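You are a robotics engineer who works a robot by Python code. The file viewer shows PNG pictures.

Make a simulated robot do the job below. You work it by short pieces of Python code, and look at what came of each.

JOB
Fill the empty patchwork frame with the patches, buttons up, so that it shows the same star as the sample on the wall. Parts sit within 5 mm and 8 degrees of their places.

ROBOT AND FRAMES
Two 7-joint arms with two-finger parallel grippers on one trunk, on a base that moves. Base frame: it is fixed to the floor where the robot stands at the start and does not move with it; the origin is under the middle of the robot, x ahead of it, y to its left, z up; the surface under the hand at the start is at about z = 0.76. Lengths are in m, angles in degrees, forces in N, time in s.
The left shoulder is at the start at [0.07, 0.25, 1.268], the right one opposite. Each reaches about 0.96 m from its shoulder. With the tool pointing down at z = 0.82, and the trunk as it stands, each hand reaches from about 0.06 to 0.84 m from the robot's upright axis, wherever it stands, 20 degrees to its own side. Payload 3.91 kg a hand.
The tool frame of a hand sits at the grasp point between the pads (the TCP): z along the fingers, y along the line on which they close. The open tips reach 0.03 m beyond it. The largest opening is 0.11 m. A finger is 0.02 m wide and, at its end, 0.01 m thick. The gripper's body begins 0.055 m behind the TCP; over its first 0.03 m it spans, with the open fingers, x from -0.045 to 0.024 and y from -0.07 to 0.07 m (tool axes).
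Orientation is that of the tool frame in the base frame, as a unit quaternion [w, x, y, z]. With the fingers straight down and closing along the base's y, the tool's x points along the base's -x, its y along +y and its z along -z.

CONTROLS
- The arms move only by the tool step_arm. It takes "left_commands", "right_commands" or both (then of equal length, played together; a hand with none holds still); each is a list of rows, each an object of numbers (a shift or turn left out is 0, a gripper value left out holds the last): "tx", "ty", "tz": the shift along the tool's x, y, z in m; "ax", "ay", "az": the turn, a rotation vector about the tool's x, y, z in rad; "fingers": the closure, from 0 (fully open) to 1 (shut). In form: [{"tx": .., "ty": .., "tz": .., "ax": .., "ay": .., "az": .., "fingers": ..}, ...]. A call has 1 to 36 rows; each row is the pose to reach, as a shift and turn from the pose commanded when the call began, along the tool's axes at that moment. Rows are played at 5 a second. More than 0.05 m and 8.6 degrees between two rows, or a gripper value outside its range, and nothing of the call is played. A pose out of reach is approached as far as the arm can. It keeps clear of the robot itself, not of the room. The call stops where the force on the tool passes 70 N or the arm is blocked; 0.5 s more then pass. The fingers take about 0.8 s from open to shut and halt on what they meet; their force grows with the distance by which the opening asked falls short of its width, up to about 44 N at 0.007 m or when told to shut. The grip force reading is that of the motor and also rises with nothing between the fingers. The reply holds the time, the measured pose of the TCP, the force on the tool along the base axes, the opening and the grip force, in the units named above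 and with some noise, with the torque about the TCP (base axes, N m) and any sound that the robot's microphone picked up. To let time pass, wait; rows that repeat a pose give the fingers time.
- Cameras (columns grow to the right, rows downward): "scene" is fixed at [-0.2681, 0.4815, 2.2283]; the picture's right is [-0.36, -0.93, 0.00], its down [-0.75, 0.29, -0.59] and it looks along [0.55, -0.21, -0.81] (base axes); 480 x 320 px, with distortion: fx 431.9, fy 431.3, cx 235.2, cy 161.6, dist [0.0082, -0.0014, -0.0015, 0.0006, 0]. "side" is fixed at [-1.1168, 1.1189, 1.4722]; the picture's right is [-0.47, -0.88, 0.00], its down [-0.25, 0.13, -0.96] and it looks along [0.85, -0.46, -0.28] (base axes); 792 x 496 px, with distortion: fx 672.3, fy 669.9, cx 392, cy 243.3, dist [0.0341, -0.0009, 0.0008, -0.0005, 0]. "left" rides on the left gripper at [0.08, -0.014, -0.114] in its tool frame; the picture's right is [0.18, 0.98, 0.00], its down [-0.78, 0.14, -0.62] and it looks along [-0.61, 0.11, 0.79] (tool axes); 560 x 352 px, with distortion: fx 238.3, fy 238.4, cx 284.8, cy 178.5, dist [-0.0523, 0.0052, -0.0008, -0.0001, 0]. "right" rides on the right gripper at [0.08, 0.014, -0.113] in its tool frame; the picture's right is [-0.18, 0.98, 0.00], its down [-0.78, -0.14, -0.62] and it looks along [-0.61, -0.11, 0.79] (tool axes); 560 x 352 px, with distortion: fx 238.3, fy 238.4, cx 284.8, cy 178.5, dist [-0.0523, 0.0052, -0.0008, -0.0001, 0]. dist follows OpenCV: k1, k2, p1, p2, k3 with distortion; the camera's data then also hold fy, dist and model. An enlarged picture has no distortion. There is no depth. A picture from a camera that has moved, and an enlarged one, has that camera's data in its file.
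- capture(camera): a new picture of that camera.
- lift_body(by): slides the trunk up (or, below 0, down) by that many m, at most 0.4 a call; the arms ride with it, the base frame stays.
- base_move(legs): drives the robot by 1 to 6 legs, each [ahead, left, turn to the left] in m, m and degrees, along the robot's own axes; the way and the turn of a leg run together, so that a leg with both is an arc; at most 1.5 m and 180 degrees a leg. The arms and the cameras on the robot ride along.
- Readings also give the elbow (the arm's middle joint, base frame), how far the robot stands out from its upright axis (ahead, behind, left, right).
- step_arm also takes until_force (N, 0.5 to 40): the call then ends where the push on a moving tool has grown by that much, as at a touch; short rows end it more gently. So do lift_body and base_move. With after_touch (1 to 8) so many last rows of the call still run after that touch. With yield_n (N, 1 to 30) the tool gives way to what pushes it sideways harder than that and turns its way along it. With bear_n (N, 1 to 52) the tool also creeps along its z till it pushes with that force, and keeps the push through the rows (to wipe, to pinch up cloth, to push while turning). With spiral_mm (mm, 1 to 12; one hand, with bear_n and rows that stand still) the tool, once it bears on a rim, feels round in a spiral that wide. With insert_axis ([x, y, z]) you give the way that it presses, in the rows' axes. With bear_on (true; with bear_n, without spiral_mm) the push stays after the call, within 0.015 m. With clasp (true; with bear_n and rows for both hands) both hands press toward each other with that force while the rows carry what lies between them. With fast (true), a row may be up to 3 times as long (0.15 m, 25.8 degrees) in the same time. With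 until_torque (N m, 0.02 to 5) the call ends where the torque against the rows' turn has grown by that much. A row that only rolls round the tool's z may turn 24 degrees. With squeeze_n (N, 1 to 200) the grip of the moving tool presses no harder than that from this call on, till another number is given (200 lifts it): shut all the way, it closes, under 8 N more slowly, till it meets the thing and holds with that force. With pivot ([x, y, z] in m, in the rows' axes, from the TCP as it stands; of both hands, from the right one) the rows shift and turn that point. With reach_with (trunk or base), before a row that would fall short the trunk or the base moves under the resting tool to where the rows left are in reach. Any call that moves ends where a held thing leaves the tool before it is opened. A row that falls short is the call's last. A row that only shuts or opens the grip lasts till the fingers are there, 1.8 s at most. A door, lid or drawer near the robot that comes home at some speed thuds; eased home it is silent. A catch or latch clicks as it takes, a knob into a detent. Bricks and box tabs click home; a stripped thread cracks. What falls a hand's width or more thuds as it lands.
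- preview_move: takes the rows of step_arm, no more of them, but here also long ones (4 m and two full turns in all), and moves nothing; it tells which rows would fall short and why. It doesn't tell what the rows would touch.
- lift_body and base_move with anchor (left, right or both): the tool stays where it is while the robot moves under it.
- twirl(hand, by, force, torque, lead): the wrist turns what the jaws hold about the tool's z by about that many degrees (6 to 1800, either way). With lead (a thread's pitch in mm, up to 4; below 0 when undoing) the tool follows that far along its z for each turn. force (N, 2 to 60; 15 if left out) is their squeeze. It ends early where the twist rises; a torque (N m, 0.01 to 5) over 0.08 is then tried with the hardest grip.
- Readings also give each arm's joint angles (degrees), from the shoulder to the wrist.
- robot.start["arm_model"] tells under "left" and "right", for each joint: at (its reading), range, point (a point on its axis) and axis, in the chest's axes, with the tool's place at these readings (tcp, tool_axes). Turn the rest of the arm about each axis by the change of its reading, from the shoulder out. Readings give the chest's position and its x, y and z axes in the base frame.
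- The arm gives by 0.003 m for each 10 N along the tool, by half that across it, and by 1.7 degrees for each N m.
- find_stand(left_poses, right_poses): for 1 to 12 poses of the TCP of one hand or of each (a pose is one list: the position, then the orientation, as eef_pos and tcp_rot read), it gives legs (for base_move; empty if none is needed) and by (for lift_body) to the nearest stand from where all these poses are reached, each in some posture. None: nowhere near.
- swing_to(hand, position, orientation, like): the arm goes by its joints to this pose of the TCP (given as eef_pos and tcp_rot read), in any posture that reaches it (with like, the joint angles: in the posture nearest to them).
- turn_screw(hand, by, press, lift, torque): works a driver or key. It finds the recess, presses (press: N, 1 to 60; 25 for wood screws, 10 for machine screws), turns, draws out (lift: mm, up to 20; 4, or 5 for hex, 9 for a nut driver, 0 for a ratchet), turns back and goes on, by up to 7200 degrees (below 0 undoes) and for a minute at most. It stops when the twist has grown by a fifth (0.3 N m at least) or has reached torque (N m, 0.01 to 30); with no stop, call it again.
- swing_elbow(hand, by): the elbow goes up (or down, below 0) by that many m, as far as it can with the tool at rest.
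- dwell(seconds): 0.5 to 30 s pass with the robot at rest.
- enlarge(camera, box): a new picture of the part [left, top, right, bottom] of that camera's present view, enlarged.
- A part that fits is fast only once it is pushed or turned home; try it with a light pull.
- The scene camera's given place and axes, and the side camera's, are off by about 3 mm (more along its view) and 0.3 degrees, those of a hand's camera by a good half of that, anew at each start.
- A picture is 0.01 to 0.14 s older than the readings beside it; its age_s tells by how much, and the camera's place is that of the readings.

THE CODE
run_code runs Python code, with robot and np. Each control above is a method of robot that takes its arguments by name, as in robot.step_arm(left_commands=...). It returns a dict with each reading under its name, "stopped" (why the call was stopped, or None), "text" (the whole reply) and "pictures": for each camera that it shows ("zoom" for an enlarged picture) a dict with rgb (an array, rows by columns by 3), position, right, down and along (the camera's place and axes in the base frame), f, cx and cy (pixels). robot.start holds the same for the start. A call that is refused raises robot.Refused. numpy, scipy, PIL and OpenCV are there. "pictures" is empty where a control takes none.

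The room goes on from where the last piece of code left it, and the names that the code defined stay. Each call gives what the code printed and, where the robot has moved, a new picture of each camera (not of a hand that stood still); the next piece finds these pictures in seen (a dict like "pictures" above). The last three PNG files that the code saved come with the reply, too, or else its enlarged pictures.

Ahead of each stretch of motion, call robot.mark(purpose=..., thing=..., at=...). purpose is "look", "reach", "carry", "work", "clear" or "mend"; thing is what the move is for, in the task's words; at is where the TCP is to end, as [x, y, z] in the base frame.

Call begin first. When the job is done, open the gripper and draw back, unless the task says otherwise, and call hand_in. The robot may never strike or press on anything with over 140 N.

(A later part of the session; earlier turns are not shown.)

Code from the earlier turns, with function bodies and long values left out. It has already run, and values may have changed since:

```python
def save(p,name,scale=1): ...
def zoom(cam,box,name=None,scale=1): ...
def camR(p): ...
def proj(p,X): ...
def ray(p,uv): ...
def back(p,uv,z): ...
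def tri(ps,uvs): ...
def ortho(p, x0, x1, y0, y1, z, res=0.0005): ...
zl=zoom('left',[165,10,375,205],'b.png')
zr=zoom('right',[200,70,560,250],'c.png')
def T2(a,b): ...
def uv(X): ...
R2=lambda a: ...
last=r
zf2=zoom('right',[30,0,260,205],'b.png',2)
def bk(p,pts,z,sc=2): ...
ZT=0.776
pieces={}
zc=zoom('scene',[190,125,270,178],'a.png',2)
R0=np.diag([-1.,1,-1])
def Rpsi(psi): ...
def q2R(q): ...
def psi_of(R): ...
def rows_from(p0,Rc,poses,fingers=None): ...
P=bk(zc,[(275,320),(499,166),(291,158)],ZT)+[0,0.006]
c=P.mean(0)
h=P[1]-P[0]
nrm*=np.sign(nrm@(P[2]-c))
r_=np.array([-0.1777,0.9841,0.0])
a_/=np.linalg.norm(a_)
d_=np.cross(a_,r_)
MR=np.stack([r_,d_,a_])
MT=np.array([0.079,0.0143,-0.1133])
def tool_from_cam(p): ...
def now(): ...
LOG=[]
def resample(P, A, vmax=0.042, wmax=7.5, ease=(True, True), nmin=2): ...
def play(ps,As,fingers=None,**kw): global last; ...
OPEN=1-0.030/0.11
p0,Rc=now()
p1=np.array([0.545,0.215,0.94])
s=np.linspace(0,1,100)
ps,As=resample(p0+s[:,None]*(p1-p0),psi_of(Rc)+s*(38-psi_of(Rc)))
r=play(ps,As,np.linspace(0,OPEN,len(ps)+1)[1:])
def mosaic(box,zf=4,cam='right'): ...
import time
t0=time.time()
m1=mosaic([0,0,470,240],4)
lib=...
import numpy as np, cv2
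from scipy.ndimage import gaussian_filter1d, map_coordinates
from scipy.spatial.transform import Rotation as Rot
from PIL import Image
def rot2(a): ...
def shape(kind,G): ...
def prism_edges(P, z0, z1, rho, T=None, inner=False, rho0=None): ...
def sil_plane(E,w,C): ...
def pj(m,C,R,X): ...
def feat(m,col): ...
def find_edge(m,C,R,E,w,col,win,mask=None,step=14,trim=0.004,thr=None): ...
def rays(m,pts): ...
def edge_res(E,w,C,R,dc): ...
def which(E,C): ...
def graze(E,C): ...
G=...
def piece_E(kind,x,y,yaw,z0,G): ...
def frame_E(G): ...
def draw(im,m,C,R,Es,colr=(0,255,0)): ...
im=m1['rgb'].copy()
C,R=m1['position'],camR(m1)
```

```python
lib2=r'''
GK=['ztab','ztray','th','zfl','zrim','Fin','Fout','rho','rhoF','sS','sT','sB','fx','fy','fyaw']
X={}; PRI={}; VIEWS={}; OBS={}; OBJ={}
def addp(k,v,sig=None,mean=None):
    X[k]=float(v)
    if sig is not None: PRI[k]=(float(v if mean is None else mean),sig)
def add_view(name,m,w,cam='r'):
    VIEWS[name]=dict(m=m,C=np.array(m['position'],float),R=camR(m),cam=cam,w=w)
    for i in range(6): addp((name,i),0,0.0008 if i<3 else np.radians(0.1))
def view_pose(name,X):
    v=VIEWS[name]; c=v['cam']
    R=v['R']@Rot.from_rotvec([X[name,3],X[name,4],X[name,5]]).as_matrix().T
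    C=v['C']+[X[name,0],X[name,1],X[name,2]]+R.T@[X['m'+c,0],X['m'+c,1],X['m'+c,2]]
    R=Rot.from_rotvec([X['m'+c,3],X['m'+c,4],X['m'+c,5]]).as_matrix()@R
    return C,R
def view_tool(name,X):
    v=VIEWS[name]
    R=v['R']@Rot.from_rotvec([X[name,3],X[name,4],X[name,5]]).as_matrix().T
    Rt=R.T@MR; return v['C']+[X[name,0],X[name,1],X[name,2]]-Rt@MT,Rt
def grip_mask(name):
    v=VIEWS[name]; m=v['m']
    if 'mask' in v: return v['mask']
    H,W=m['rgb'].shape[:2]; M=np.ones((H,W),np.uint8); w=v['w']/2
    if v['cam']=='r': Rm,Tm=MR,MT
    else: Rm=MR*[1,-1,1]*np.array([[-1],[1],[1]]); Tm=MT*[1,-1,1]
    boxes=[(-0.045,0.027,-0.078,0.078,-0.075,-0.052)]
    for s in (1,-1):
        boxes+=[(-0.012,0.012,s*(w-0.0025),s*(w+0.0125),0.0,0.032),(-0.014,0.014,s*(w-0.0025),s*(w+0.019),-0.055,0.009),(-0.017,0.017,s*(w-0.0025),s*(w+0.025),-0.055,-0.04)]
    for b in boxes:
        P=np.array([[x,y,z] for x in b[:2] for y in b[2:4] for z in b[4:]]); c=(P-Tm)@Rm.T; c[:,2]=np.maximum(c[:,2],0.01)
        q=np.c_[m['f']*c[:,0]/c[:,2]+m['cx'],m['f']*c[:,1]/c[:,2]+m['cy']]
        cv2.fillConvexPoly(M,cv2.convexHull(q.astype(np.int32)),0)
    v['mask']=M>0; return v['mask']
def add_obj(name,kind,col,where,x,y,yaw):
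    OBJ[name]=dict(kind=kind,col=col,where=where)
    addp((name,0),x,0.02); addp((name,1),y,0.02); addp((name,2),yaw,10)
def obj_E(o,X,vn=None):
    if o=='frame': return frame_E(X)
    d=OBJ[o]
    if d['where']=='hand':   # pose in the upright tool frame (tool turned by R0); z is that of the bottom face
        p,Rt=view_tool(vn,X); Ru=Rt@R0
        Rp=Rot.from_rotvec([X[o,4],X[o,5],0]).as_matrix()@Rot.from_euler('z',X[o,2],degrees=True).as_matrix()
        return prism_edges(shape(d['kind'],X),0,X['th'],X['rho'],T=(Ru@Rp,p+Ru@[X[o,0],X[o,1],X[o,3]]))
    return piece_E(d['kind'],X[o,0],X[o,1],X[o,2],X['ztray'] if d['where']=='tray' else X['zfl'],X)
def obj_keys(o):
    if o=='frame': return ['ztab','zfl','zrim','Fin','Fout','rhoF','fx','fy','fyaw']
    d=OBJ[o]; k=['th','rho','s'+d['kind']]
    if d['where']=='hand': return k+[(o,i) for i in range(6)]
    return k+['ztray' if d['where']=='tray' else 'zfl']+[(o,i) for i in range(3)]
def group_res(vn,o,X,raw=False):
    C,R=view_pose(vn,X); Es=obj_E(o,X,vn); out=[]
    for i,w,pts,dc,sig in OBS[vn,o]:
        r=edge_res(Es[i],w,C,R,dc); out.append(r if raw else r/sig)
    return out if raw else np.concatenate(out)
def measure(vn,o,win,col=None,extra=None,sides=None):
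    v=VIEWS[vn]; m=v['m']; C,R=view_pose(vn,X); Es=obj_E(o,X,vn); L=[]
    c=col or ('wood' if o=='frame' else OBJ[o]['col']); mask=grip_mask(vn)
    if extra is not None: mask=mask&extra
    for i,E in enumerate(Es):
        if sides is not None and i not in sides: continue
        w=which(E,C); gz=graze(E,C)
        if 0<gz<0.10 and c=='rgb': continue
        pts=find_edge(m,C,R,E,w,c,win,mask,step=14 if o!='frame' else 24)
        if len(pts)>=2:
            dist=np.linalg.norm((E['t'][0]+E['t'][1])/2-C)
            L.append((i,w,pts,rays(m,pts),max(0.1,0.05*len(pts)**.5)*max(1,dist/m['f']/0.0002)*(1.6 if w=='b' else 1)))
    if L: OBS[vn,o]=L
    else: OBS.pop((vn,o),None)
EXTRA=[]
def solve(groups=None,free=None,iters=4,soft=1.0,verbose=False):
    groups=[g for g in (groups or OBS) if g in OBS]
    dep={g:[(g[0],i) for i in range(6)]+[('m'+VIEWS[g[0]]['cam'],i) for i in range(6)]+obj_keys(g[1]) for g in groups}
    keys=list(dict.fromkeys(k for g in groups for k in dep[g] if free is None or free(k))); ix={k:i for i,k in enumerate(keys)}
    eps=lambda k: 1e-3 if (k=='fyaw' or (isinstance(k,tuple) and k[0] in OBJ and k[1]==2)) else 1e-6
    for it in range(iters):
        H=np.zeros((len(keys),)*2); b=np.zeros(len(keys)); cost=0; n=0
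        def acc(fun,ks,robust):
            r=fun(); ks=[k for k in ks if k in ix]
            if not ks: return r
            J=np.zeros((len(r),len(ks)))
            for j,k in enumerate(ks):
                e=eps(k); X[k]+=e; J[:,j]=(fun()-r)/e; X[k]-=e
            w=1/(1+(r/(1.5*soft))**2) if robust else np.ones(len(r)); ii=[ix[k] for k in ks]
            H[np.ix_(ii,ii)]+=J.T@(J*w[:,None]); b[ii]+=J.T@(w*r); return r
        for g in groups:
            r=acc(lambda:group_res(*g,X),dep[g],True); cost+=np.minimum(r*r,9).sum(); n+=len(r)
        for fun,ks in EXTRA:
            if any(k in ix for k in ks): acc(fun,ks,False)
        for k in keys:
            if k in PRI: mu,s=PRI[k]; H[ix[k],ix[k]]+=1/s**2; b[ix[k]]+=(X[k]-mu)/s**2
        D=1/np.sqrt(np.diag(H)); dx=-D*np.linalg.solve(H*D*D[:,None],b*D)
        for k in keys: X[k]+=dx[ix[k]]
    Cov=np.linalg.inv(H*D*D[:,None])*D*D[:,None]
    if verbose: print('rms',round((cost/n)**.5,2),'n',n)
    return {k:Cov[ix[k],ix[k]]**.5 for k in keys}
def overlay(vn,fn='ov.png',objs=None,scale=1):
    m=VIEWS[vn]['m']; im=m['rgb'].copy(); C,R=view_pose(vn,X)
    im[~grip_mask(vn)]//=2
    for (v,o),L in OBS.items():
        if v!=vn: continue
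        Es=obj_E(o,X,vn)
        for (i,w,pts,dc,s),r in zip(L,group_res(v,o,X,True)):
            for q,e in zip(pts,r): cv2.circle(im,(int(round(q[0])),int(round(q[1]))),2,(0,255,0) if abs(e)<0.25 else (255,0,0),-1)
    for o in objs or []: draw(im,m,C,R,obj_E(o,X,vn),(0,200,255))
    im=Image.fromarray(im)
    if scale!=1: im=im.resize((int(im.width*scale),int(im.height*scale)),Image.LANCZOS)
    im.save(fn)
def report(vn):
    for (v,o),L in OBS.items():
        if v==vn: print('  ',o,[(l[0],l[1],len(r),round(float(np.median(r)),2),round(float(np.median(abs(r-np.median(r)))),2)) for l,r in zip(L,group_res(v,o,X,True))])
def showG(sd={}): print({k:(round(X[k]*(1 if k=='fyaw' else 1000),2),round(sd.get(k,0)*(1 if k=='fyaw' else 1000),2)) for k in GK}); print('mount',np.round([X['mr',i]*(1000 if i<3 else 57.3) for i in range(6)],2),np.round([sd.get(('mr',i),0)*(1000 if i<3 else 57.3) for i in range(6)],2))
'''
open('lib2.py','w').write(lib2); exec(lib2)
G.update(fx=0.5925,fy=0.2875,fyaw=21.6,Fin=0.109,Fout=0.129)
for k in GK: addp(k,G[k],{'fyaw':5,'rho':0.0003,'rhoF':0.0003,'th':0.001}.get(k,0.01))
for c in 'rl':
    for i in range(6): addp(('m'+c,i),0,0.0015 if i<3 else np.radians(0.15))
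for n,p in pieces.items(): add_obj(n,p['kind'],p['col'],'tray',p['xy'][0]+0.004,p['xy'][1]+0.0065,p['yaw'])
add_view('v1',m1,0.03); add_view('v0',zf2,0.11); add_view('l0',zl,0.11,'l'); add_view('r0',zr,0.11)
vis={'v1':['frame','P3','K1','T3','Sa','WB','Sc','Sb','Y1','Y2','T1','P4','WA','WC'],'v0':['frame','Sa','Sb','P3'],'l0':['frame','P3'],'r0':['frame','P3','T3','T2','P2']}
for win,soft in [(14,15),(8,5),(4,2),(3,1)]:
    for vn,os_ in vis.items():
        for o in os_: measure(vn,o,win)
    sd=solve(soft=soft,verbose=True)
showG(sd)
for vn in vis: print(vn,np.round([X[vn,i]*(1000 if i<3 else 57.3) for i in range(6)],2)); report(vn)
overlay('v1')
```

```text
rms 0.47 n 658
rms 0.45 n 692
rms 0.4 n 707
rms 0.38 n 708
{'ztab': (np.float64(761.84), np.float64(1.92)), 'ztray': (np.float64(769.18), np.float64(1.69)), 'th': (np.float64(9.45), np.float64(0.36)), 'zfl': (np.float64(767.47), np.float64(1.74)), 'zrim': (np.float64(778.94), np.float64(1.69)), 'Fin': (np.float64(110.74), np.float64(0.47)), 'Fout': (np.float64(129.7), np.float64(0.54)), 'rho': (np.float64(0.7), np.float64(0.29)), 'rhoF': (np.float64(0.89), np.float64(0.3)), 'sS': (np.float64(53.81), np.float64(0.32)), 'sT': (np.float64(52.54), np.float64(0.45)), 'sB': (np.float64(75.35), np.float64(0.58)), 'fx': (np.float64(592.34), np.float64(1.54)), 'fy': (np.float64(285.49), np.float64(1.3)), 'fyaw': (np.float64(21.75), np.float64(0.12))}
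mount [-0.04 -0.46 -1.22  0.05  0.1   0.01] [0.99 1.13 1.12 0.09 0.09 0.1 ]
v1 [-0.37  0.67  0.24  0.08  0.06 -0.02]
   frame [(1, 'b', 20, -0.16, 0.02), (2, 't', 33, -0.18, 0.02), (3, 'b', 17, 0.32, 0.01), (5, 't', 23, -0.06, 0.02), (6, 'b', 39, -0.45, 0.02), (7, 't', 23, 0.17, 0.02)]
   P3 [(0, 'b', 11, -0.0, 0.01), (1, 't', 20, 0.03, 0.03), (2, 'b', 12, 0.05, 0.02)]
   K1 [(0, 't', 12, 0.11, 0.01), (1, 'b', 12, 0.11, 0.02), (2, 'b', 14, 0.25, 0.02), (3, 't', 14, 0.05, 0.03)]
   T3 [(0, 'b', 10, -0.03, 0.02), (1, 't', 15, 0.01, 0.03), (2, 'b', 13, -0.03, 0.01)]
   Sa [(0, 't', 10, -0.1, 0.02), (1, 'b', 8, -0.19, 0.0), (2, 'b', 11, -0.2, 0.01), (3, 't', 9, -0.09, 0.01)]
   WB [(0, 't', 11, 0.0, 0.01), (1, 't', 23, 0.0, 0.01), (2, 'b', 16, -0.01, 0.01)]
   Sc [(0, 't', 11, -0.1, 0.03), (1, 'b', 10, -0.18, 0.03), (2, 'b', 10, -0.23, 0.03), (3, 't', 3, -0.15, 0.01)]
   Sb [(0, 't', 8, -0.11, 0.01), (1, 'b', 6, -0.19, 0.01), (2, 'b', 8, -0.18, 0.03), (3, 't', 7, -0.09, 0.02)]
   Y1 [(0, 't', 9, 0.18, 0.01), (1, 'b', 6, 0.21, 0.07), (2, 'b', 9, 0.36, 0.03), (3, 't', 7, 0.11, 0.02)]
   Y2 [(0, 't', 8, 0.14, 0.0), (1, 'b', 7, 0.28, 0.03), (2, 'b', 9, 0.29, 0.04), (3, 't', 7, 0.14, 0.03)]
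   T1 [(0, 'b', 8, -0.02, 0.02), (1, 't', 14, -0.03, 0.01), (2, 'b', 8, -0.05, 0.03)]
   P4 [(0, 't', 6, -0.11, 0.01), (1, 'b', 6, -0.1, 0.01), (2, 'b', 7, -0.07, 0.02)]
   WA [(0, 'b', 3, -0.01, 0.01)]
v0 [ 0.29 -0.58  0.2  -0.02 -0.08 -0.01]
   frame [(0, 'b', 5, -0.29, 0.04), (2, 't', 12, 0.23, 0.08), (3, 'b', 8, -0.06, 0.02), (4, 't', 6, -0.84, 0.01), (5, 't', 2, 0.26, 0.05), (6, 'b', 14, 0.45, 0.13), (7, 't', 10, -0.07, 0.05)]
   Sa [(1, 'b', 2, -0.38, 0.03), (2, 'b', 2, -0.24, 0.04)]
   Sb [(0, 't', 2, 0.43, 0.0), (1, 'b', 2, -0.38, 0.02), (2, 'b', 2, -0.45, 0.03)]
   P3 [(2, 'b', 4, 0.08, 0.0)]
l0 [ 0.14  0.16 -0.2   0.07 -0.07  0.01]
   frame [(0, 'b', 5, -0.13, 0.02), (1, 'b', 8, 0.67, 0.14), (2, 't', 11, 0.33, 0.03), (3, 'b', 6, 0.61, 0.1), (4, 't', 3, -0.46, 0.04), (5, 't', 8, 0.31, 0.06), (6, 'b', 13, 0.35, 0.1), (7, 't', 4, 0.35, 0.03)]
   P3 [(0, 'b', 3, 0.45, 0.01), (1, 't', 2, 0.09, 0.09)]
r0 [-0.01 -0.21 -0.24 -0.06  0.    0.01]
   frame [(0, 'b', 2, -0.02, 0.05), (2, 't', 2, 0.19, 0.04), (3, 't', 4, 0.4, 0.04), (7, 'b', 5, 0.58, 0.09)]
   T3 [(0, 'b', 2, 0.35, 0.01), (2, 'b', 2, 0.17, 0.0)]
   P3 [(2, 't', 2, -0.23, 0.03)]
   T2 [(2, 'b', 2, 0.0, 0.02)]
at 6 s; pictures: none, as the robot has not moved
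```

View /workdir/runs/start0/ov.png

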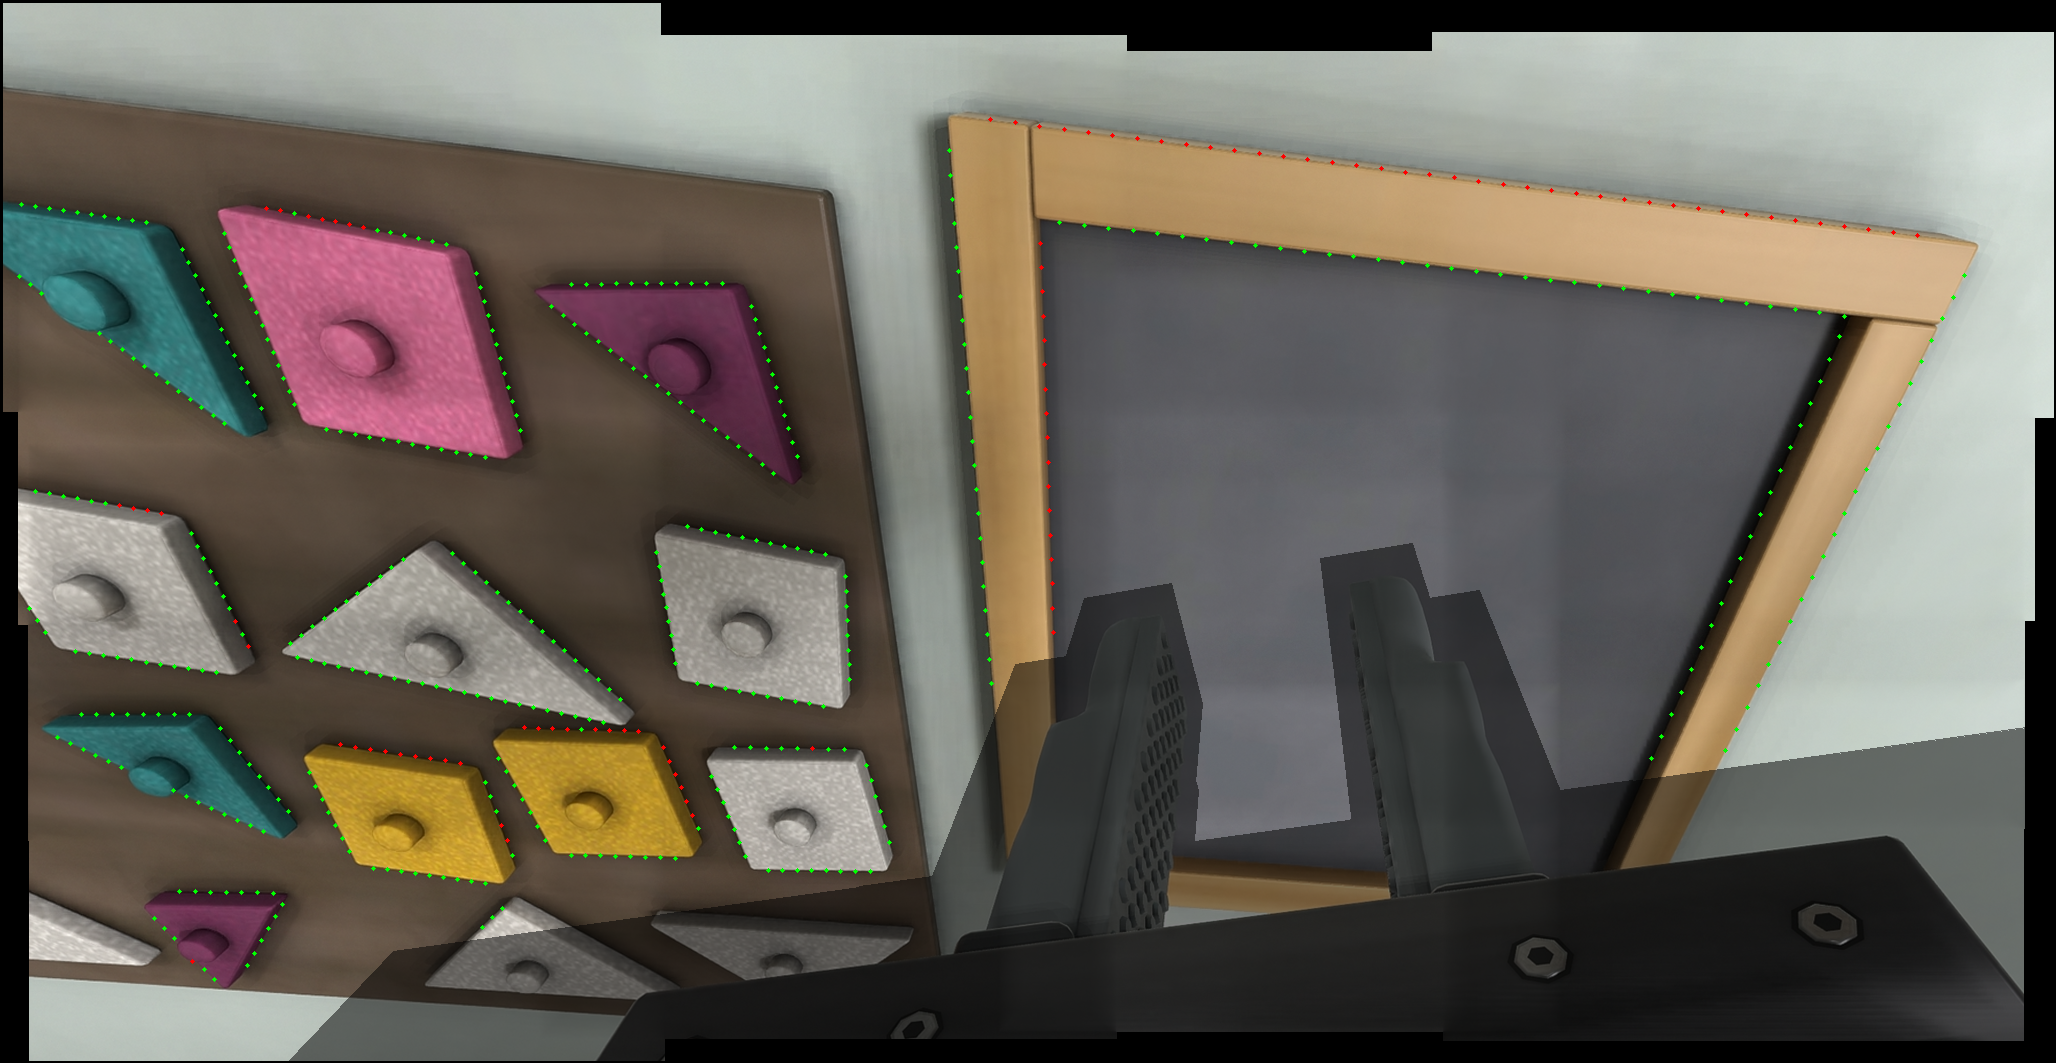

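```python
def showG(sd={}):
    print(' '.join('%s=%.2f(%.2f)'%(k,X[k]*(1 if k=='fyaw' else 1000),sd.get(k,0)*(1 if k=='fyaw' else 1000)) for k in GK)); print('mount',np.round([X['mr',i]*(1000 if i<3 else 57.3) for i in range(6)],2),np.round([sd.get(('mr',i),0)*(1000 if i<3 else 57.3) for i in range(6)],2))
for win,soft in [(3,1),(2.5,1)]:
    for vn,os_ in vis.items():
        for o in os_: measure(vn,o,win,'rgb')
    sd=solve(soft=soft,verbose=True)
showG(sd)
for vn in vis: print(vn,np.round([X[vn,i]*(1000 if i<3 else 57.3) for i in range(6)],2)); report(vn)
print({n:(np.round([X[n,0],X[n,1]],4).tolist(),round(X[n,2],1)) for n in pieces})
```

```text
rms 0.28 n 643
rms 0.28 n 646
ztab=761.04(2.08) ztray=768.71(1.76) th=8.86(0.36) zfl=767.49(1.79) zrim=778.13(1.73) Fin=110.97(0.51) Fout=129.86(0.56) rho=0.77(0.29) rhoF=0.95(0.30) sS=53.66(0.33) sT=52.53(0.46) sB=75.63(0.59) fx=591.63(1.56) fy=285.65(1.32) fyaw=21.84(0.12)
mount [-0.17 -0.79 -1.16  0.06  0.04  0.04] [1.03 1.13 1.13 0.09 0.1  0.1 ]
v1 [-0.53  0.52  0.23  0.08  0.04  0.03]
   frame [(1, 'b', 20, -0.03, 0.01), (2, 't', 33, 0.02, 0.04), (3, 'b', 17, 0.1, 0.01), (5, 't', 23, -0.02, 0.01), (7, 't', 23, 0.04, 0.01)]
   P3 [(0, 'b', 11, -0.03, 0.01), (1, 't', 20, -0.01, 0.04), (2, 'b', 12, -0.04, 0.03)]
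   K1 [(0, 't', 12, -0.0, 0.02), (1, 'b', 12, -0.03, 0.02), (2, 'b', 14, -0.0, 0.01), (3, 't', 14, -0.01, 0.02)]
   T3 [(0, 'b', 9, 0.01, 0.02), (1, 't', 18, -0.01, 0.07), (2, 'b', 13, 0.02, 0.03)]
   Sa [(0, 't', 10, 0.0, 0.02), (1, 'b', 8, 0.05, 0.01), (2, 'b', 11, 0.02, 0.01), (3, 't', 9, 0.02, 0.01)]
   WB [(0, 't', 11, 0.0, 0.01), (1, 't', 23, 0.0, 0.01), (2, 'b', 16, -0.0, 0.01)]
   Sc [(0, 't', 11, 0.01, 0.01), (1, 'b', 10, 0.03, 0.01), (2, 'b', 10, 0.02, 0.01), (3, 't', 3, 0.02, 0.0)]
   Sb [(0, 't', 8, -0.0, 0.02), (1, 'b', 6, 0.01, 0.01), (2, 'b', 8, 0.02, 0.03), (3, 't', 7, 0.0, 0.01)]
   Y1 [(0, 't', 9, -0.02, 0.02), (1, 'b', 6, -0.05, 0.01), (2, 'b', 9, -0.05, 0.02), (3, 't', 7, -0.02, 0.01)]
   Y2 [(0, 't', 8, -0.0, 0.01), (1, 'b', 7, -0.03, 0.01), (2, 'b', 9, -0.02, 0.04), (3, 't', 7, -0.01, 0.01)]
   T1 [(0, 'b', 8, -0.01, 0.01), (1, 't', 14, -0.05, 0.02), (2, 'b', 8, -0.03, 0.01)]
   P4 [(0, 't', 6, 0.12, 0.05), (1, 'b', 5, 0.29, 0.13), (2, 'b', 7, 0.29, 0.03)]
v0 [ 0.28 -0.49  0.17 -0.01 -0.07 -0.01]
   frame [(0, 'b', 5, 0.17, 0.04), (2, 't', 12, 0.15, 0.05), (3, 'b', 8, -0.09, 0.1), (4, 't', 6, -0.33, 0.06), (5, 't', 2, 0.24, 0.02), (6, 'b', 14, 0.19, 0.12), (7, 't', 10, -0.12, 0.15)]
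   Sa [(1, 'b', 2, 0.06, 0.0), (2, 'b', 2, -0.22, 0.04)]
   Sb [(0, 't', 2, 0.08, 0.01), (1, 'b', 2, -0.08, 0.01), (2, 'b', 2, -0.66, 0.09)]
   P3 [(2, 'b', 4, -0.18, 0.03)]
l0 [ 0.24  0.26 -0.11  0.04 -0.03 -0.02]
   frame [(0, 'b', 3, 0.33, 0.01), (1, 'b', 8, -1.63, 0.12), (2, 't', 11, -0.24, 0.19), (4, 't', 3, -0.07, 0.14), (5, 't', 8, -0.14, 0.12), (6, 'b', 13, -0.95, 0.16), (7, 't', 4, 0.32, 0.07)]
   P3 [(0, 'b', 3, -0.53, 0.06), (1, 't', 2, -0.27, 0.05)]
r0 [ 0.06 -0.27 -0.27 -0.05  0.01 -0.02]
   frame [(2, 't', 2, 0.0, 0.0), (3, 't', 4, 0.16, 0.03)]
   P3 [(2, 't', 2, -0.11, 0.03)]
{'WA': ([0.9002, 0.0441], np.float64(-158.7)), 'Y1': ([0.8306, -0.0009], np.float64(16.0)), 'Y2': ([0.7857, 0.0615], np.float64(25.6)), 'T1': ([0.8399, -0.0761], np.float64(163.1)), 'Sc': ([0.7645, -0.084], np.float64(16.3)), 'P1': ([0.7918, -0.1744], 161.9), 'P2': ([0.7164, -0.2043], 152.5), 'T2': ([0.6845, -0.1492], np.float64(-114.4)), 'T3': ([0.6603, -0.0676], np.float64(155.1)), 'K1': ([0.6412, -0.0063], np.float64(16.9)), 'P3': ([0.6057, 0.07], np.float64(163.1)), 'WB': ([0.7377, 0.0109], np.float64(-168.2)), 'Sa': ([0.6823, 0.1002], np.float64(14.9)), 'Sb': ([0.7587, 0.1304], np.float64(26.7)), 'WD': ([0.9799, -0.1607], -158.0), 'P4': ([0.9384, -0.0743], np.float64(-109.1)), 'K2': ([0.9092, -0.2048], 9.7), 'T4': ([0.8566, -0.2412], -22.1), 'Sd': ([0.7807, -0.2643], 17.8), 'WC': ([0.8477, 0.1415], 20.8)}
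at 6 s; pictures: none, as the robot has not moved
```

```python
for k in [k for k in OBS if k[0] in ('l0','r0')]: OBS.pop(k)
def bez(c,n=120):
    s=np.linspace(0,1,n)[:,None]; return (1-s)**3*c[0]+3*s*(1-s)**2*c[1]+3*s*s*(1-s)*c[2]+s**3*c[3]
UP=np.array([0,0,1.])
def arc(p0,a0,p1,a1,up0=0.018,up1=0.012,h0=0.045,h1=0.04):
    q0=p0+up0*UP; q1=p1+up1*UP
    B=bez([q0,q0+h0*UP,q1+h1*UP,q1]); s=np.linspace(0,1,len(B)); s=3*s*s-2*s**3
    P=np.vstack([p0,B,p1]); A=np.r_[a0,a0+(a1-a0)*s,a1]
    return resample(P,A)
p0,Rc=now(); p1=np.array([X['Sa',0],X['Sa',1],0.832]); a0=psi_of(Rc)
B=bez([p0,p0+(p1-p0)*[0.4,0.4,0.2],p1+0.05*UP,p1]); s=np.linspace(0,1,len(B))
ps,As=resample(B,a0+(20-a0)*(1-(1-s)**2))
robot.mark(purpose='reach',thing='white square patch',at=[float(p1[0]),float(p1[1]),0.809])
r=play(ps,As,OPEN)
m2=mosaic([130,30,430,230],3); save(m2,'m.png')
```

```text
t 8.7 rows 9 stop: None | cam-aim mm [-1.39  1.37 -0.25] read-aim [-1.4 -0.5 -0.5] rot err [-0.17  0.37 -0.2 ]
   F [-0.9, 0.1, -0.4] w 0.0301 gf 0.1 elbow uv [ 0.5282 -0.4435] 1.2229 J [25.5, 84.4, -60.1, 103.8, 75.3, -58.3, 69.3] chest z 1.2695
at 9 s; pictures: scene, right, side, m.png
```

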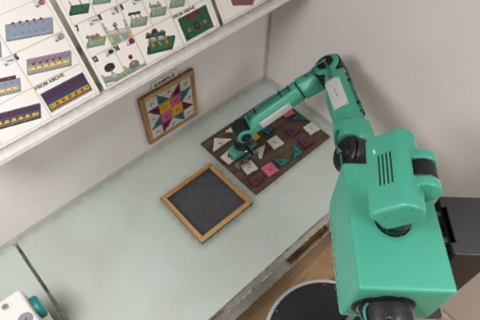

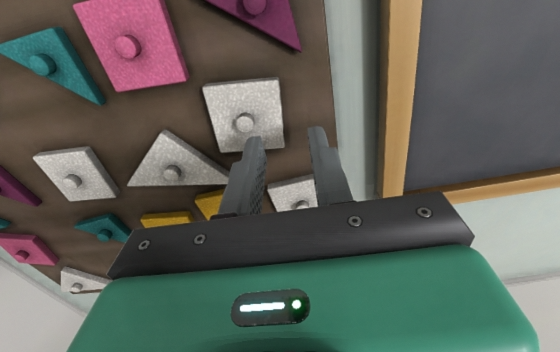

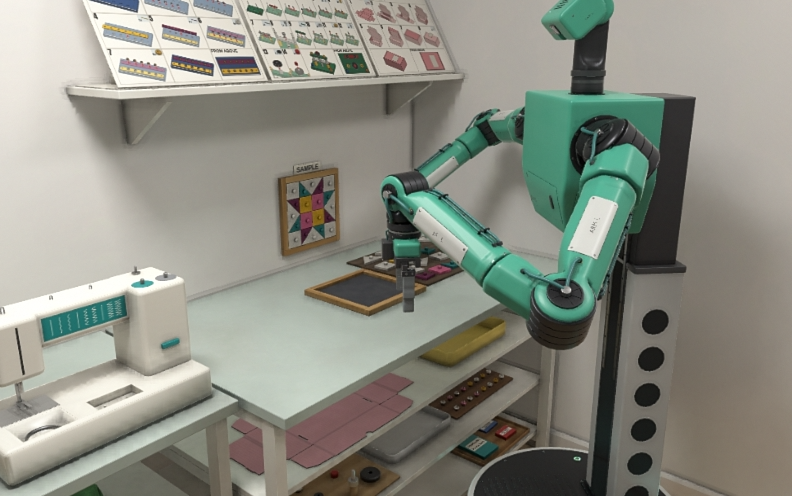

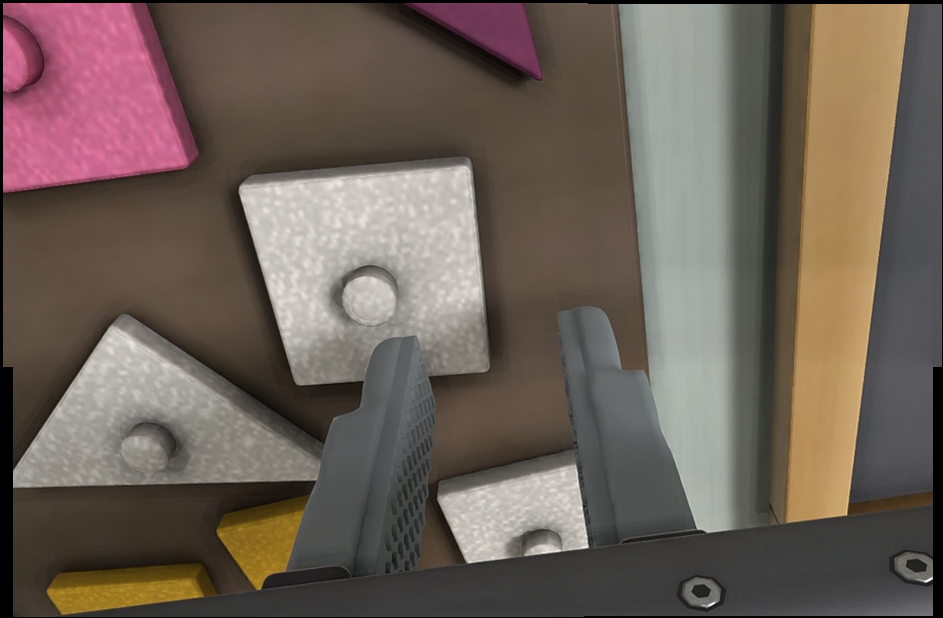

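View /workdir/runs/start0/m.png

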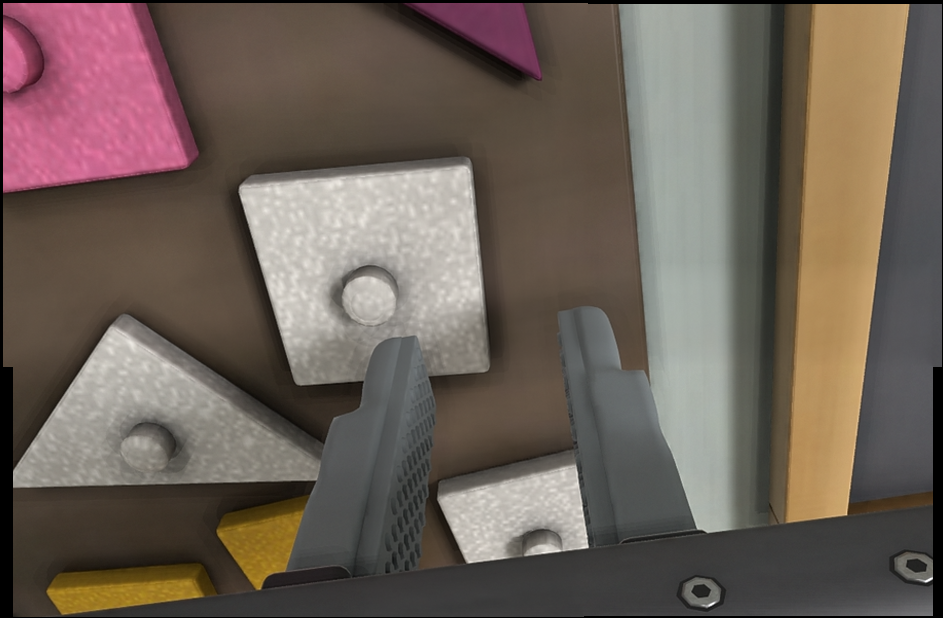

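```python
print(last['right_eef_pos'],last['right_tcp_rot'],p1,m2['position'],m2['along'],m2['f'],m2['cx'],m2['cy'])
add_view('v2',m2,0.03)
overlay('v2','ov.png',objs=['frame','Sa','K1','WB','Sb','P3'])
print(ps,As)
```

```text
[0.6809, 0.0997, 0.8315] [-0.003, -0.172, 0.985, -0.003] [0.6823 0.1002 0.832 ] [0.6025 0.0886 0.9456] [ 0.6011  0.0997 -0.7929] 714.9000000000001 489.61416974169754 463.76169741697424
[[0.5532 0.2062 0.9374]
 [0.5676 0.1943 0.9314]
 [0.5905 0.1756 0.9211]
 [0.6185 0.1525 0.9066]
 [0.6455 0.1304 0.889 ]
 [0.6664 0.1133 0.8697]
 [0.678  0.1037 0.8517]
 [0.6818 0.1006 0.839 ]
 [0.6823 0.1002 0.832 ]] [36.3314 33.6519 30.0269 26.3167 23.3184 21.3199 20.3357 20.0405 20.    ]
at 9 s; pictures: ov.png
```

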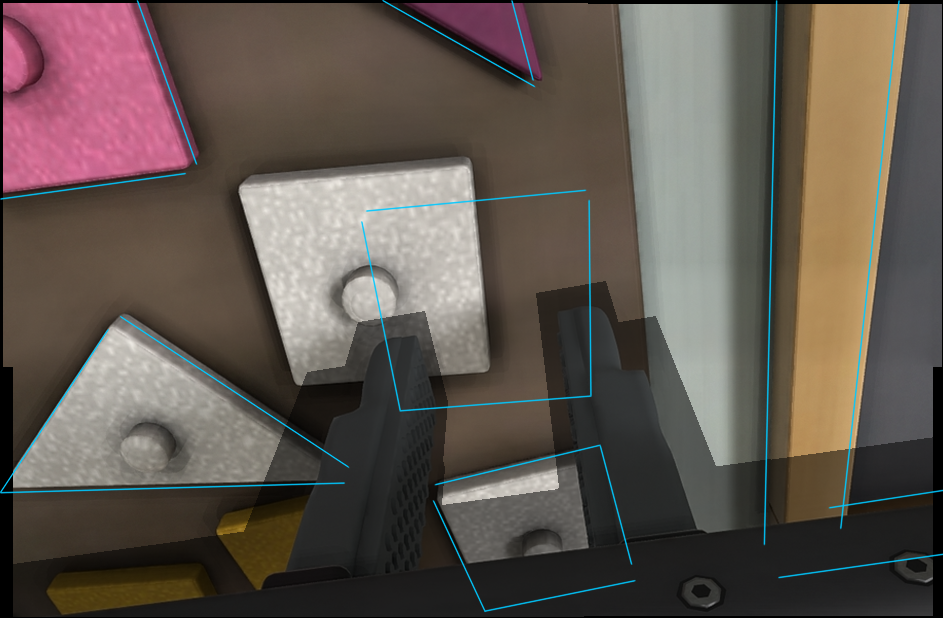

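View /workdir/runs/start0/ov.png

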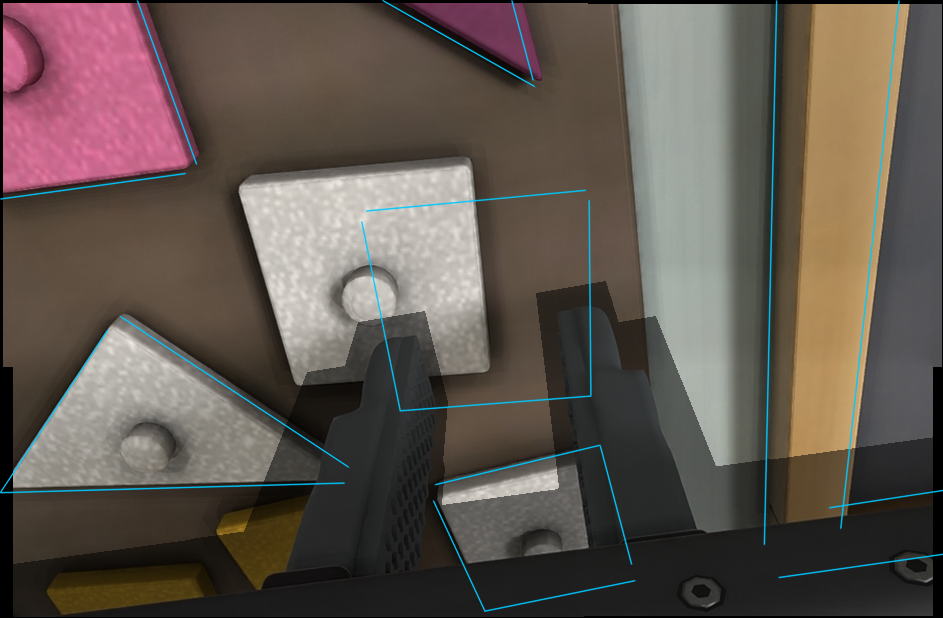

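```python
print(last['text'])
m2b=mosaic([0,0,560,215],2); add_view('v2b',m2b,0.03)
VIEWS.pop('v2b'); [ (X.pop(('v2b',i)),PRI.pop(('v2b',i))) for i in range(6)]
m2=mosaic([20,0,500,215],3); add_view('v2',m2,0.03)
m_old=dict(cx=489.61416974169754,cy=463.76169741697424)
C,R=view_pose('v2',X)
pts=np.array([(240,187),(472,164),(490,371),(296,385)],float)+[m2['cx']-m_old['cx'],m2['cy']-m_old['cy']]
D=rays(m2,pts)@R; P=C+D*((0.7775-C[2])/D[:,2])[:,None]; print(P.mean(0))
add_obj('Sa2','S','white','tray',*P.mean(0)[:2],15)
vis['v2']=['frame','Sa2','K1','WB','P3','T3','Sc']
for win,soft,col in [(14,15,None),(7,4,None),(3,1,'rgb'),(2.5,1,'rgb')]:
    for o in vis['v2']: measure('v2',o,win,col)
    sd=solve(soft=soft,verbose=True)
showG(sd)
for vn in ['v0','v1','v2']: print(vn,np.round([X[vn,i]*(1000 if i<3 else 57.3) for i in range(6)],2)); report(vn)
print([round(X['Sa2',i],4) for i in range(3)],[round(X['Sa',i],4) for i in range(3)])
overlay('v2','ov.png',objs=['Sb','Y1','Y2','T1','T2','P1','P2'])
zq=zoom('scene',[205,85,335,200]); save(zq,'b.png',2)
```

```text
time_s: 8.7
left_eef_pos: [-0.0358, 0.5056, 1.0207]
left_tcp_rot: [-0.001, -0.553, 0.833, -0.001]
left_wrist_force: [0.7, 0.4, 0.2]
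left_wrist_torque: [0.01, -0.01, 0.0]
left_grip_width: 0.11
left_grasp_force: 0.1
left_joint angles: [41.3, 45.6, -37.5, 118.7, 66.1, -115.1, 52.3]
left_elbow: [-0.3591, 0.3993, 1.0635]
right_eef_pos: [0.6809, 0.0997, 0.8315]
right_tcp_rot: [-0.003, -0.172, 0.985, -0.003]
right_wrist_force: [-0.9, 0.1, -0.4]
right_wrist_torque: [0.03, -0.03, -0.02]
right_grip_width: 0.0301
right_grasp_force: 0.1
right_joint angles: [25.5, 84.4, -60.1, 103.8, 75.3, -58.3, 69.3]
right_elbow: [0.6562, -0.2122, 1.2229]
right joints allow a turn about the tool's z of: [100.0, -240.0]
trunk travel left (down, up): [-0.703, 0.237]
robot x, y, heading: [0.0229, -0.0566, 67.3]
stands out: [0.554, 0.29, 0.613, 0.716]
chest position: [0.0237, -0.0536, 1.2695]
chest axes: [[0.3878, 0.9217, -0.0027], [-0.9217, 0.3878, 0.0009], [0.0019, 0.0022, 1.0]]
[0.6788 0.0718 0.7775]
rms 0.27 n 879
rms 0.27 n 882
rms 0.2 n 871
rms 0.2 n 870
ztab=761.32(1.87) ztray=768.45(1.79) th=8.62(0.32) zfl=767.99(1.80) zrim=778.01(1.77) Fin=110.53(0.46) Fout=129.72(0.52) rho=1.03(0.27) rhoF=0.97(0.30) sS=53.93(0.27) sT=53.15(0.31) sB=76.09(0.44) fx=591.64(1.57) fy=286.35(1.67) fyaw=21.74(0.15)
mount [-0.11 -0.36 -0.32  0.06  0.01  0.01] [1.22 1.37 1.37 0.08 0.1  0.12]
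v0 [ 0.54 -0.48  0.24  0.   -0.07 -0.05]
   frame [(0, 'b', 5, 0.33, 0.03), (2, 't', 12, 0.06, 0.02), (3, 'b', 8, 0.0, 0.05), (4, 't', 6, -0.24, 0.06), (5, 't', 2, 0.17, 0.03), (6, 'b', 14, 0.16, 0.09), (7, 't', 10, -0.17, 0.11)]
   Sa [(1, 'b', 2, 0.05, 0.01), (2, 'b', 2, -0.29, 0.04)]
   Sb [(0, 't', 2, 0.3, 0.01), (1, 'b', 2, -0.03, 0.0), (2, 'b', 2, -0.75, 0.09)]
   P3 [(2, 'b', 4, -0.3, 0.03)]
v1 [-0.75  0.98  0.12  0.08  0.08 -0.07]
   frame [(1, 'b', 20, 0.01, 0.01), (2, 't', 33, 0.01, 0.02), (3, 'b', 17, -0.07, 0.01), (5, 't', 23, 0.01, 0.03), (7, 't', 23, 0.01, 0.01)]
   P3 [(0, 'b', 11, -0.01, 0.01), (1, 't', 20, -0.1, 0.03), (2, 'b', 12, -0.12, 0.03)]
   K1 [(0, 't', 12, -0.03, 0.02), (1, 'b', 12, 0.01, 0.02), (2, 'b', 14, -0.1, 0.02), (3, 't', 14, -0.02, 0.02)]
   T3 [(0, 'b', 9, -0.04, 0.04), (1, 't', 18, 0.04, 0.06), (2, 'b', 13, -0.0, 0.03)]
   Sa [(0, 't', 10, 0.01, 0.01), (1, 'b', 8, -0.0, 0.01), (2, 'b', 11, 0.03, 0.01), (3, 't', 9, -0.01, 0.01)]
   WB [(0, 't', 11, -0.01, 0.02), (1, 't', 23, 0.03, 0.01), (2, 'b', 16, -0.05, 0.02)]
   Sc [(0, 't', 11, 0.01, 0.01), (1, 'b', 10, 0.12, 0.01), (2, 'b', 10, 0.01, 0.01), (3, 't', 3, 0.01, 0.0)]
   Sb [(0, 't', 8, 0.02, 0.01), (1, 'b', 6, -0.01, 0.0), (2, 'b', 8, 0.06, 0.02), (3, 't', 7, -0.01, 0.02)]
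   Y1 [(0, 't', 9, 0.0, 0.01), (1, 'b', 6, -0.01, 0.02), (2, 'b', 9, -0.01, 0.02), (3, 't', 7, -0.0, 0.0)]
   Y2 [(0, 't', 8, 0.01, 0.01), (1, 'b', 7, -0.01, 0.0), (2, 'b', 9, 0.02, 0.03), (3, 't', 7, 0.01, 0.01)]
   T1 [(0, 'b', 8, 0.02, 0.01), (1, 't', 14, -0.01, 0.02), (2, 'b', 8, 0.01, 0.01)]
   P4 [(0, 't', 6, 0.11, 0.05), (1, 'b', 5, 0.27, 0.13), (2, 'b', 7, 0.26, 0.01)]
v2 [ 0.27 -0.5  -0.34 -0.05 -0.03  0.12]
   frame [(3, 't', 22, 0.0, 0.01), (7, 'b', 21, 0.02, 0.03)]
   Sa2 [(0, 't', 2, 0.03, 0.0), (2, 'b', 13, 0.02, 0.01), (3, 't', 12, -0.01, 0.01)]
   K1 [(0, 't', 13, -0.0, 0.01), (1, 'b', 19, -0.03, 0.01), (2, 't', 5, 0.0, 0.01), (3, 't', 20, -0.02, 0.03)]
   WB [(0, 't', 12, 0.01, 0.01), (1, 't', 17, -0.02, 0.02), (2, 'b', 12, 0.02, 0.04)]
   P3 [(1, 't', 25, 0.05, 0.01), (2, 't', 10, 0.02, 0.01)]
   T3 [(0, 't', 6, -0.01, 0.02), (1, 't', 20, -0.11, 0.05), (2, 'b', 18, -0.06, 0.02)]
   Sc [(0, 't', 9, -0.03, 0.01), (1, 'b', 10, 0.04, 0.03), (2, 'b', 10, -0.04, 0.01), (3, 't', 11, 0.07, 0.02)]
[np.float64(0.6802), np.float64(0.0713), np.float64(14.5657)] [np.float64(0.6822), np.float64(0.1011), np.float64(14.8217)]
at 9 s; pictures: ov.png, b.png
```

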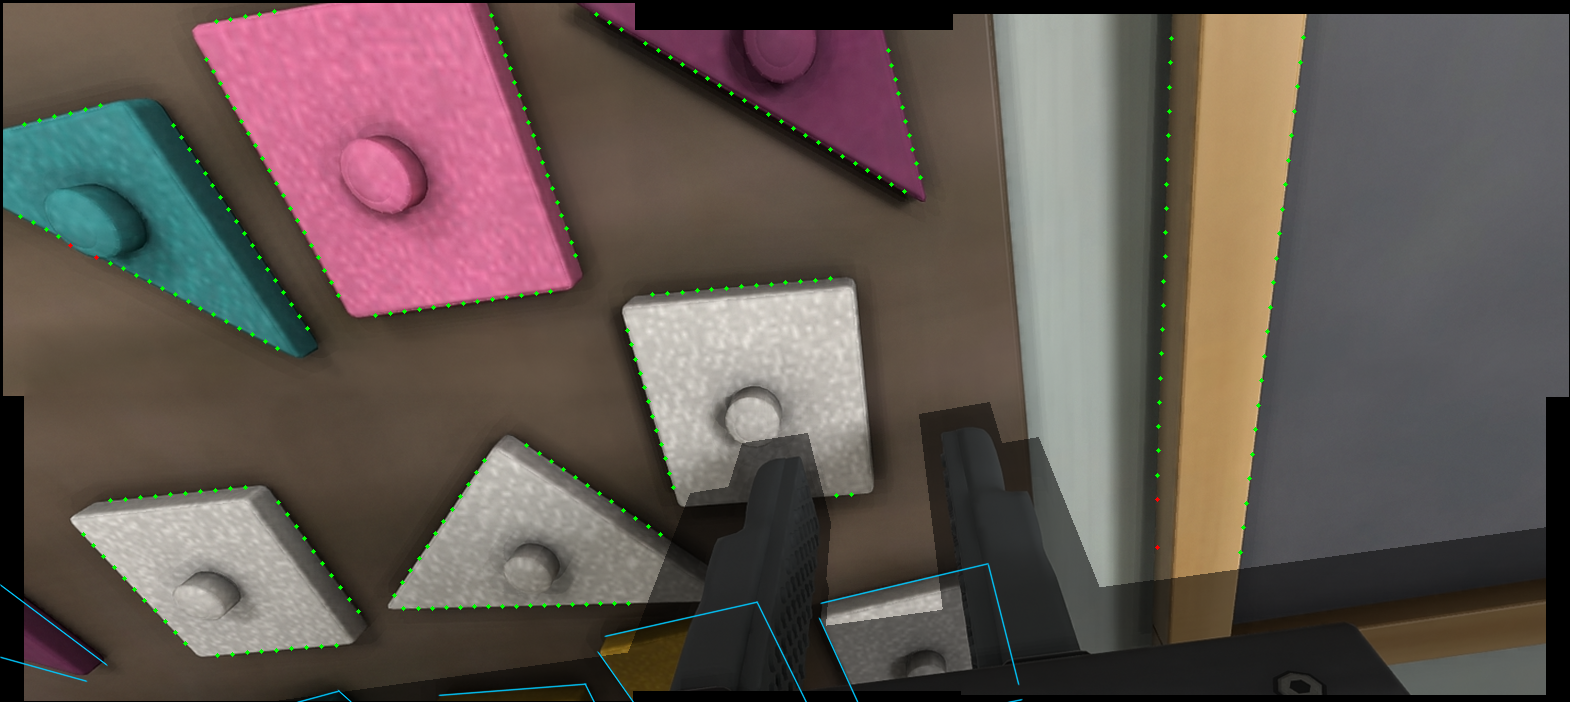

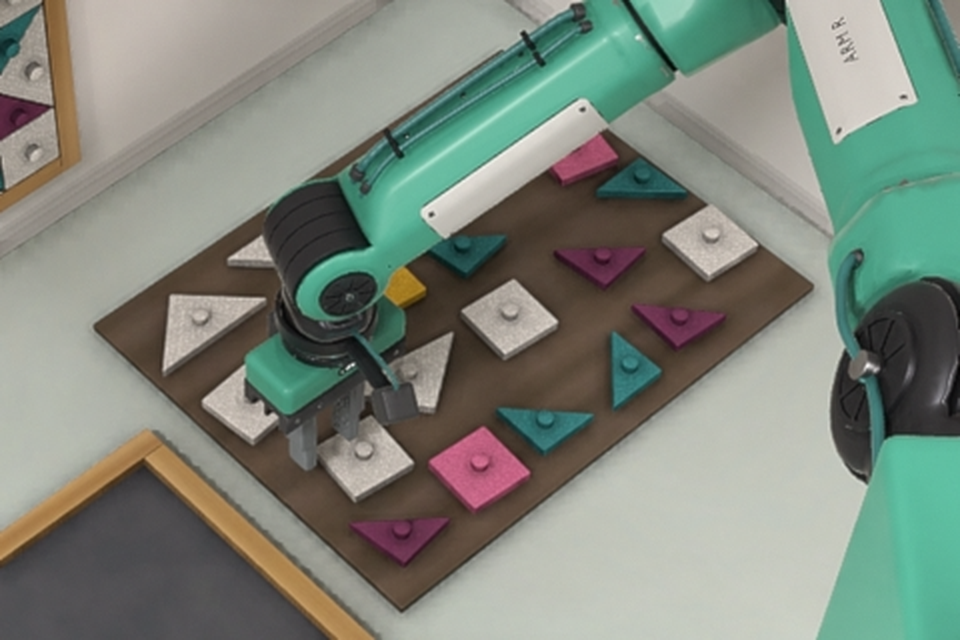

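```python
zt=zoom('right',[232,105,325,163],'a.png',2)
print({k:v for k,v in zt.items() if k!='rgb'})
def tool_px(m,P): c=(np.asarray(P,float)-MT)@MR.T; return np.c_[m['f']*c[:,0]/c[:,2]+m['cx'],m['f']*c[:,1]/c[:,2]+m['cy']]
print(2*tool_px(zt,[[0.01,-0.015,0.03],[0.01,0.015,0.03],[0.007,-0.015,0.03],[0.007,0.015,0.03],[-0.01,-0.015,0.03]]))
C,R=view_pose('v2',X)
for h in (0.006,0.008,0.010):
    print(h,2*pj(zt,C,R,np.array([[X['Sa2',0],X['Sa2',1],X['ztray']+X['th']+h]])))
print(view_tool('v2',X))
```

```text
{'position': array([0.6025, 0.0886, 0.9456]), 'right': array([-0.1662,  0.9861, -0.0019]), 'down': array([0.7817, 0.1329, 0.6094]), 'along': array([ 0.6011,  0.0997, -0.7929]), 'f': 1426.2, 'cx': 318.1, 'cy': 442.8, 'age_s': 0.053}
[[336.9456 336.0757]
 [874.9943 246.902 ]
 [349.8616 383.8861]
 [881.9412 296.7477]
 [417.8448 635.5368]]
0.006 [[159.3057 220.0835]]
0.008 [[154.8171 234.1976]]
0.01 [[150.2451 248.5738]]
(array([0.6813, 0.1011, 0.8314]), array([[-0.9401, -0.3408, -0.0058],
       [-0.3407,  0.9402, -0.0039],
       [ 0.0068, -0.0017, -1.    ]]))
at 9 s; pictures: a.png
```

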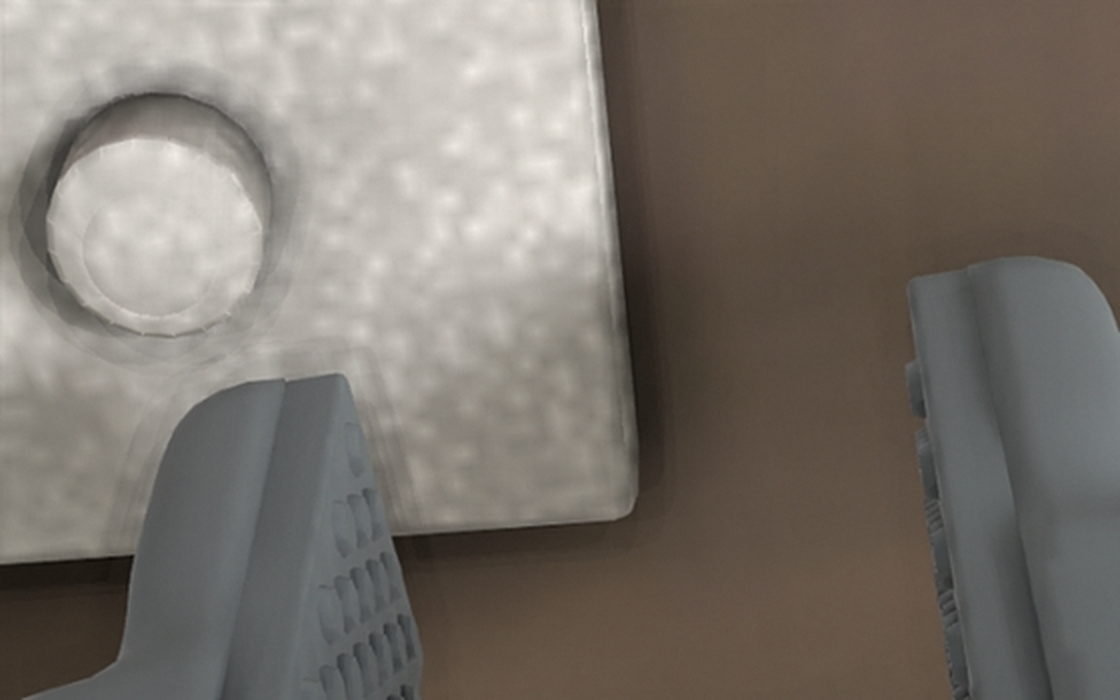

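```python
def play(ps,As,fingers=None,start=None,**kw):
    global last
    p0,Rc=start if start is not None else now()
    rows=rows_from(p0,Rc,[(p,Rpsi(a) if np.ndim(a)==0 else a) for p,a in zip(ps,As)],fingers)
    r=robot.step_arm(right_commands=rows,**kw); last=r
    p1,R1=now(); Ra=Rpsi(As[-1]) if np.ndim(As[-1])==0 else As[-1]
    LOG.append(dict(aim=np.array(ps[-1]),R=Ra,cam=p1,camR=R1,read=np.array(r['right_eef_pos']),q=r['right_tcp_rot']))
    print('t',r['time_s'],'rows',len(rows),'stop:',r['stopped'],'| cam-aim',np.round((p1-ps[-1])*1000,1),'read-aim',np.round((np.array(r['right_eef_pos'])-ps[-1])*1000,1),'rot',np.round(Rot.from_matrix(R1@Ra.T).as_rotvec(degrees=True),2))
    print('   F',r['right_wrist_force'],'w',r['right_grip_width'],'gf',r['right_grasp_force'],'elbow',np.round(uv(r['right_elbow']),3),r['right_elbow'][2],'J',r['right_joint angles'])
    odd=[l for l in r['text'].split('\n') if not l.startswith(('time_s','left_','right_','right joints','trunk','robot x','stands','chest'))]
    if odd: print('   !!',odd)
    return r
ZG=lambda: X['ztray']+X['th']+0.0318
p0,Rc=view_tool('v2',X); a=psi_of(Rc)
p1=np.array([X['Sa2',0],X['Sa2',1],ZG()])-Rc@[0,0.0007,0]
ps=[p0+(p1-p0)*f for f in ([.25,.25,0],[.65,.65,.03],[.93,.93,.15],[1,1,.42],[1,1,.75],[1,1,.94],[1,1,1],[1,1,1])]
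robot.mark(purpose='reach',thing='white square patch',at=[float(x) for x in p1])
r=play(ps,[a]*len(ps),[OPEN]*(len(ps)-1)+[1],start=(p0,Rc),squeeze_n=18)
m3=mosaic([100,20,460,215],3); save(m3,'m.png')
```

```text
t 11.5 rows 8 stop: None | cam-aim [ 1.  -0.7 -0. ] read-aim [ 0.6 -2.   0.1] rot [-0.04  0.02 -0.1 ]
   F [-0.1, -0.5, 1.1] w 0.0123 gf 15.3 elbow [ 0.529 -0.451] 1.2309 J [21.9, 86.3, -62.3, 103.8, 74.3, -52.1, 69.3]
at 12 s; pictures: scene, right, side, m.png
```

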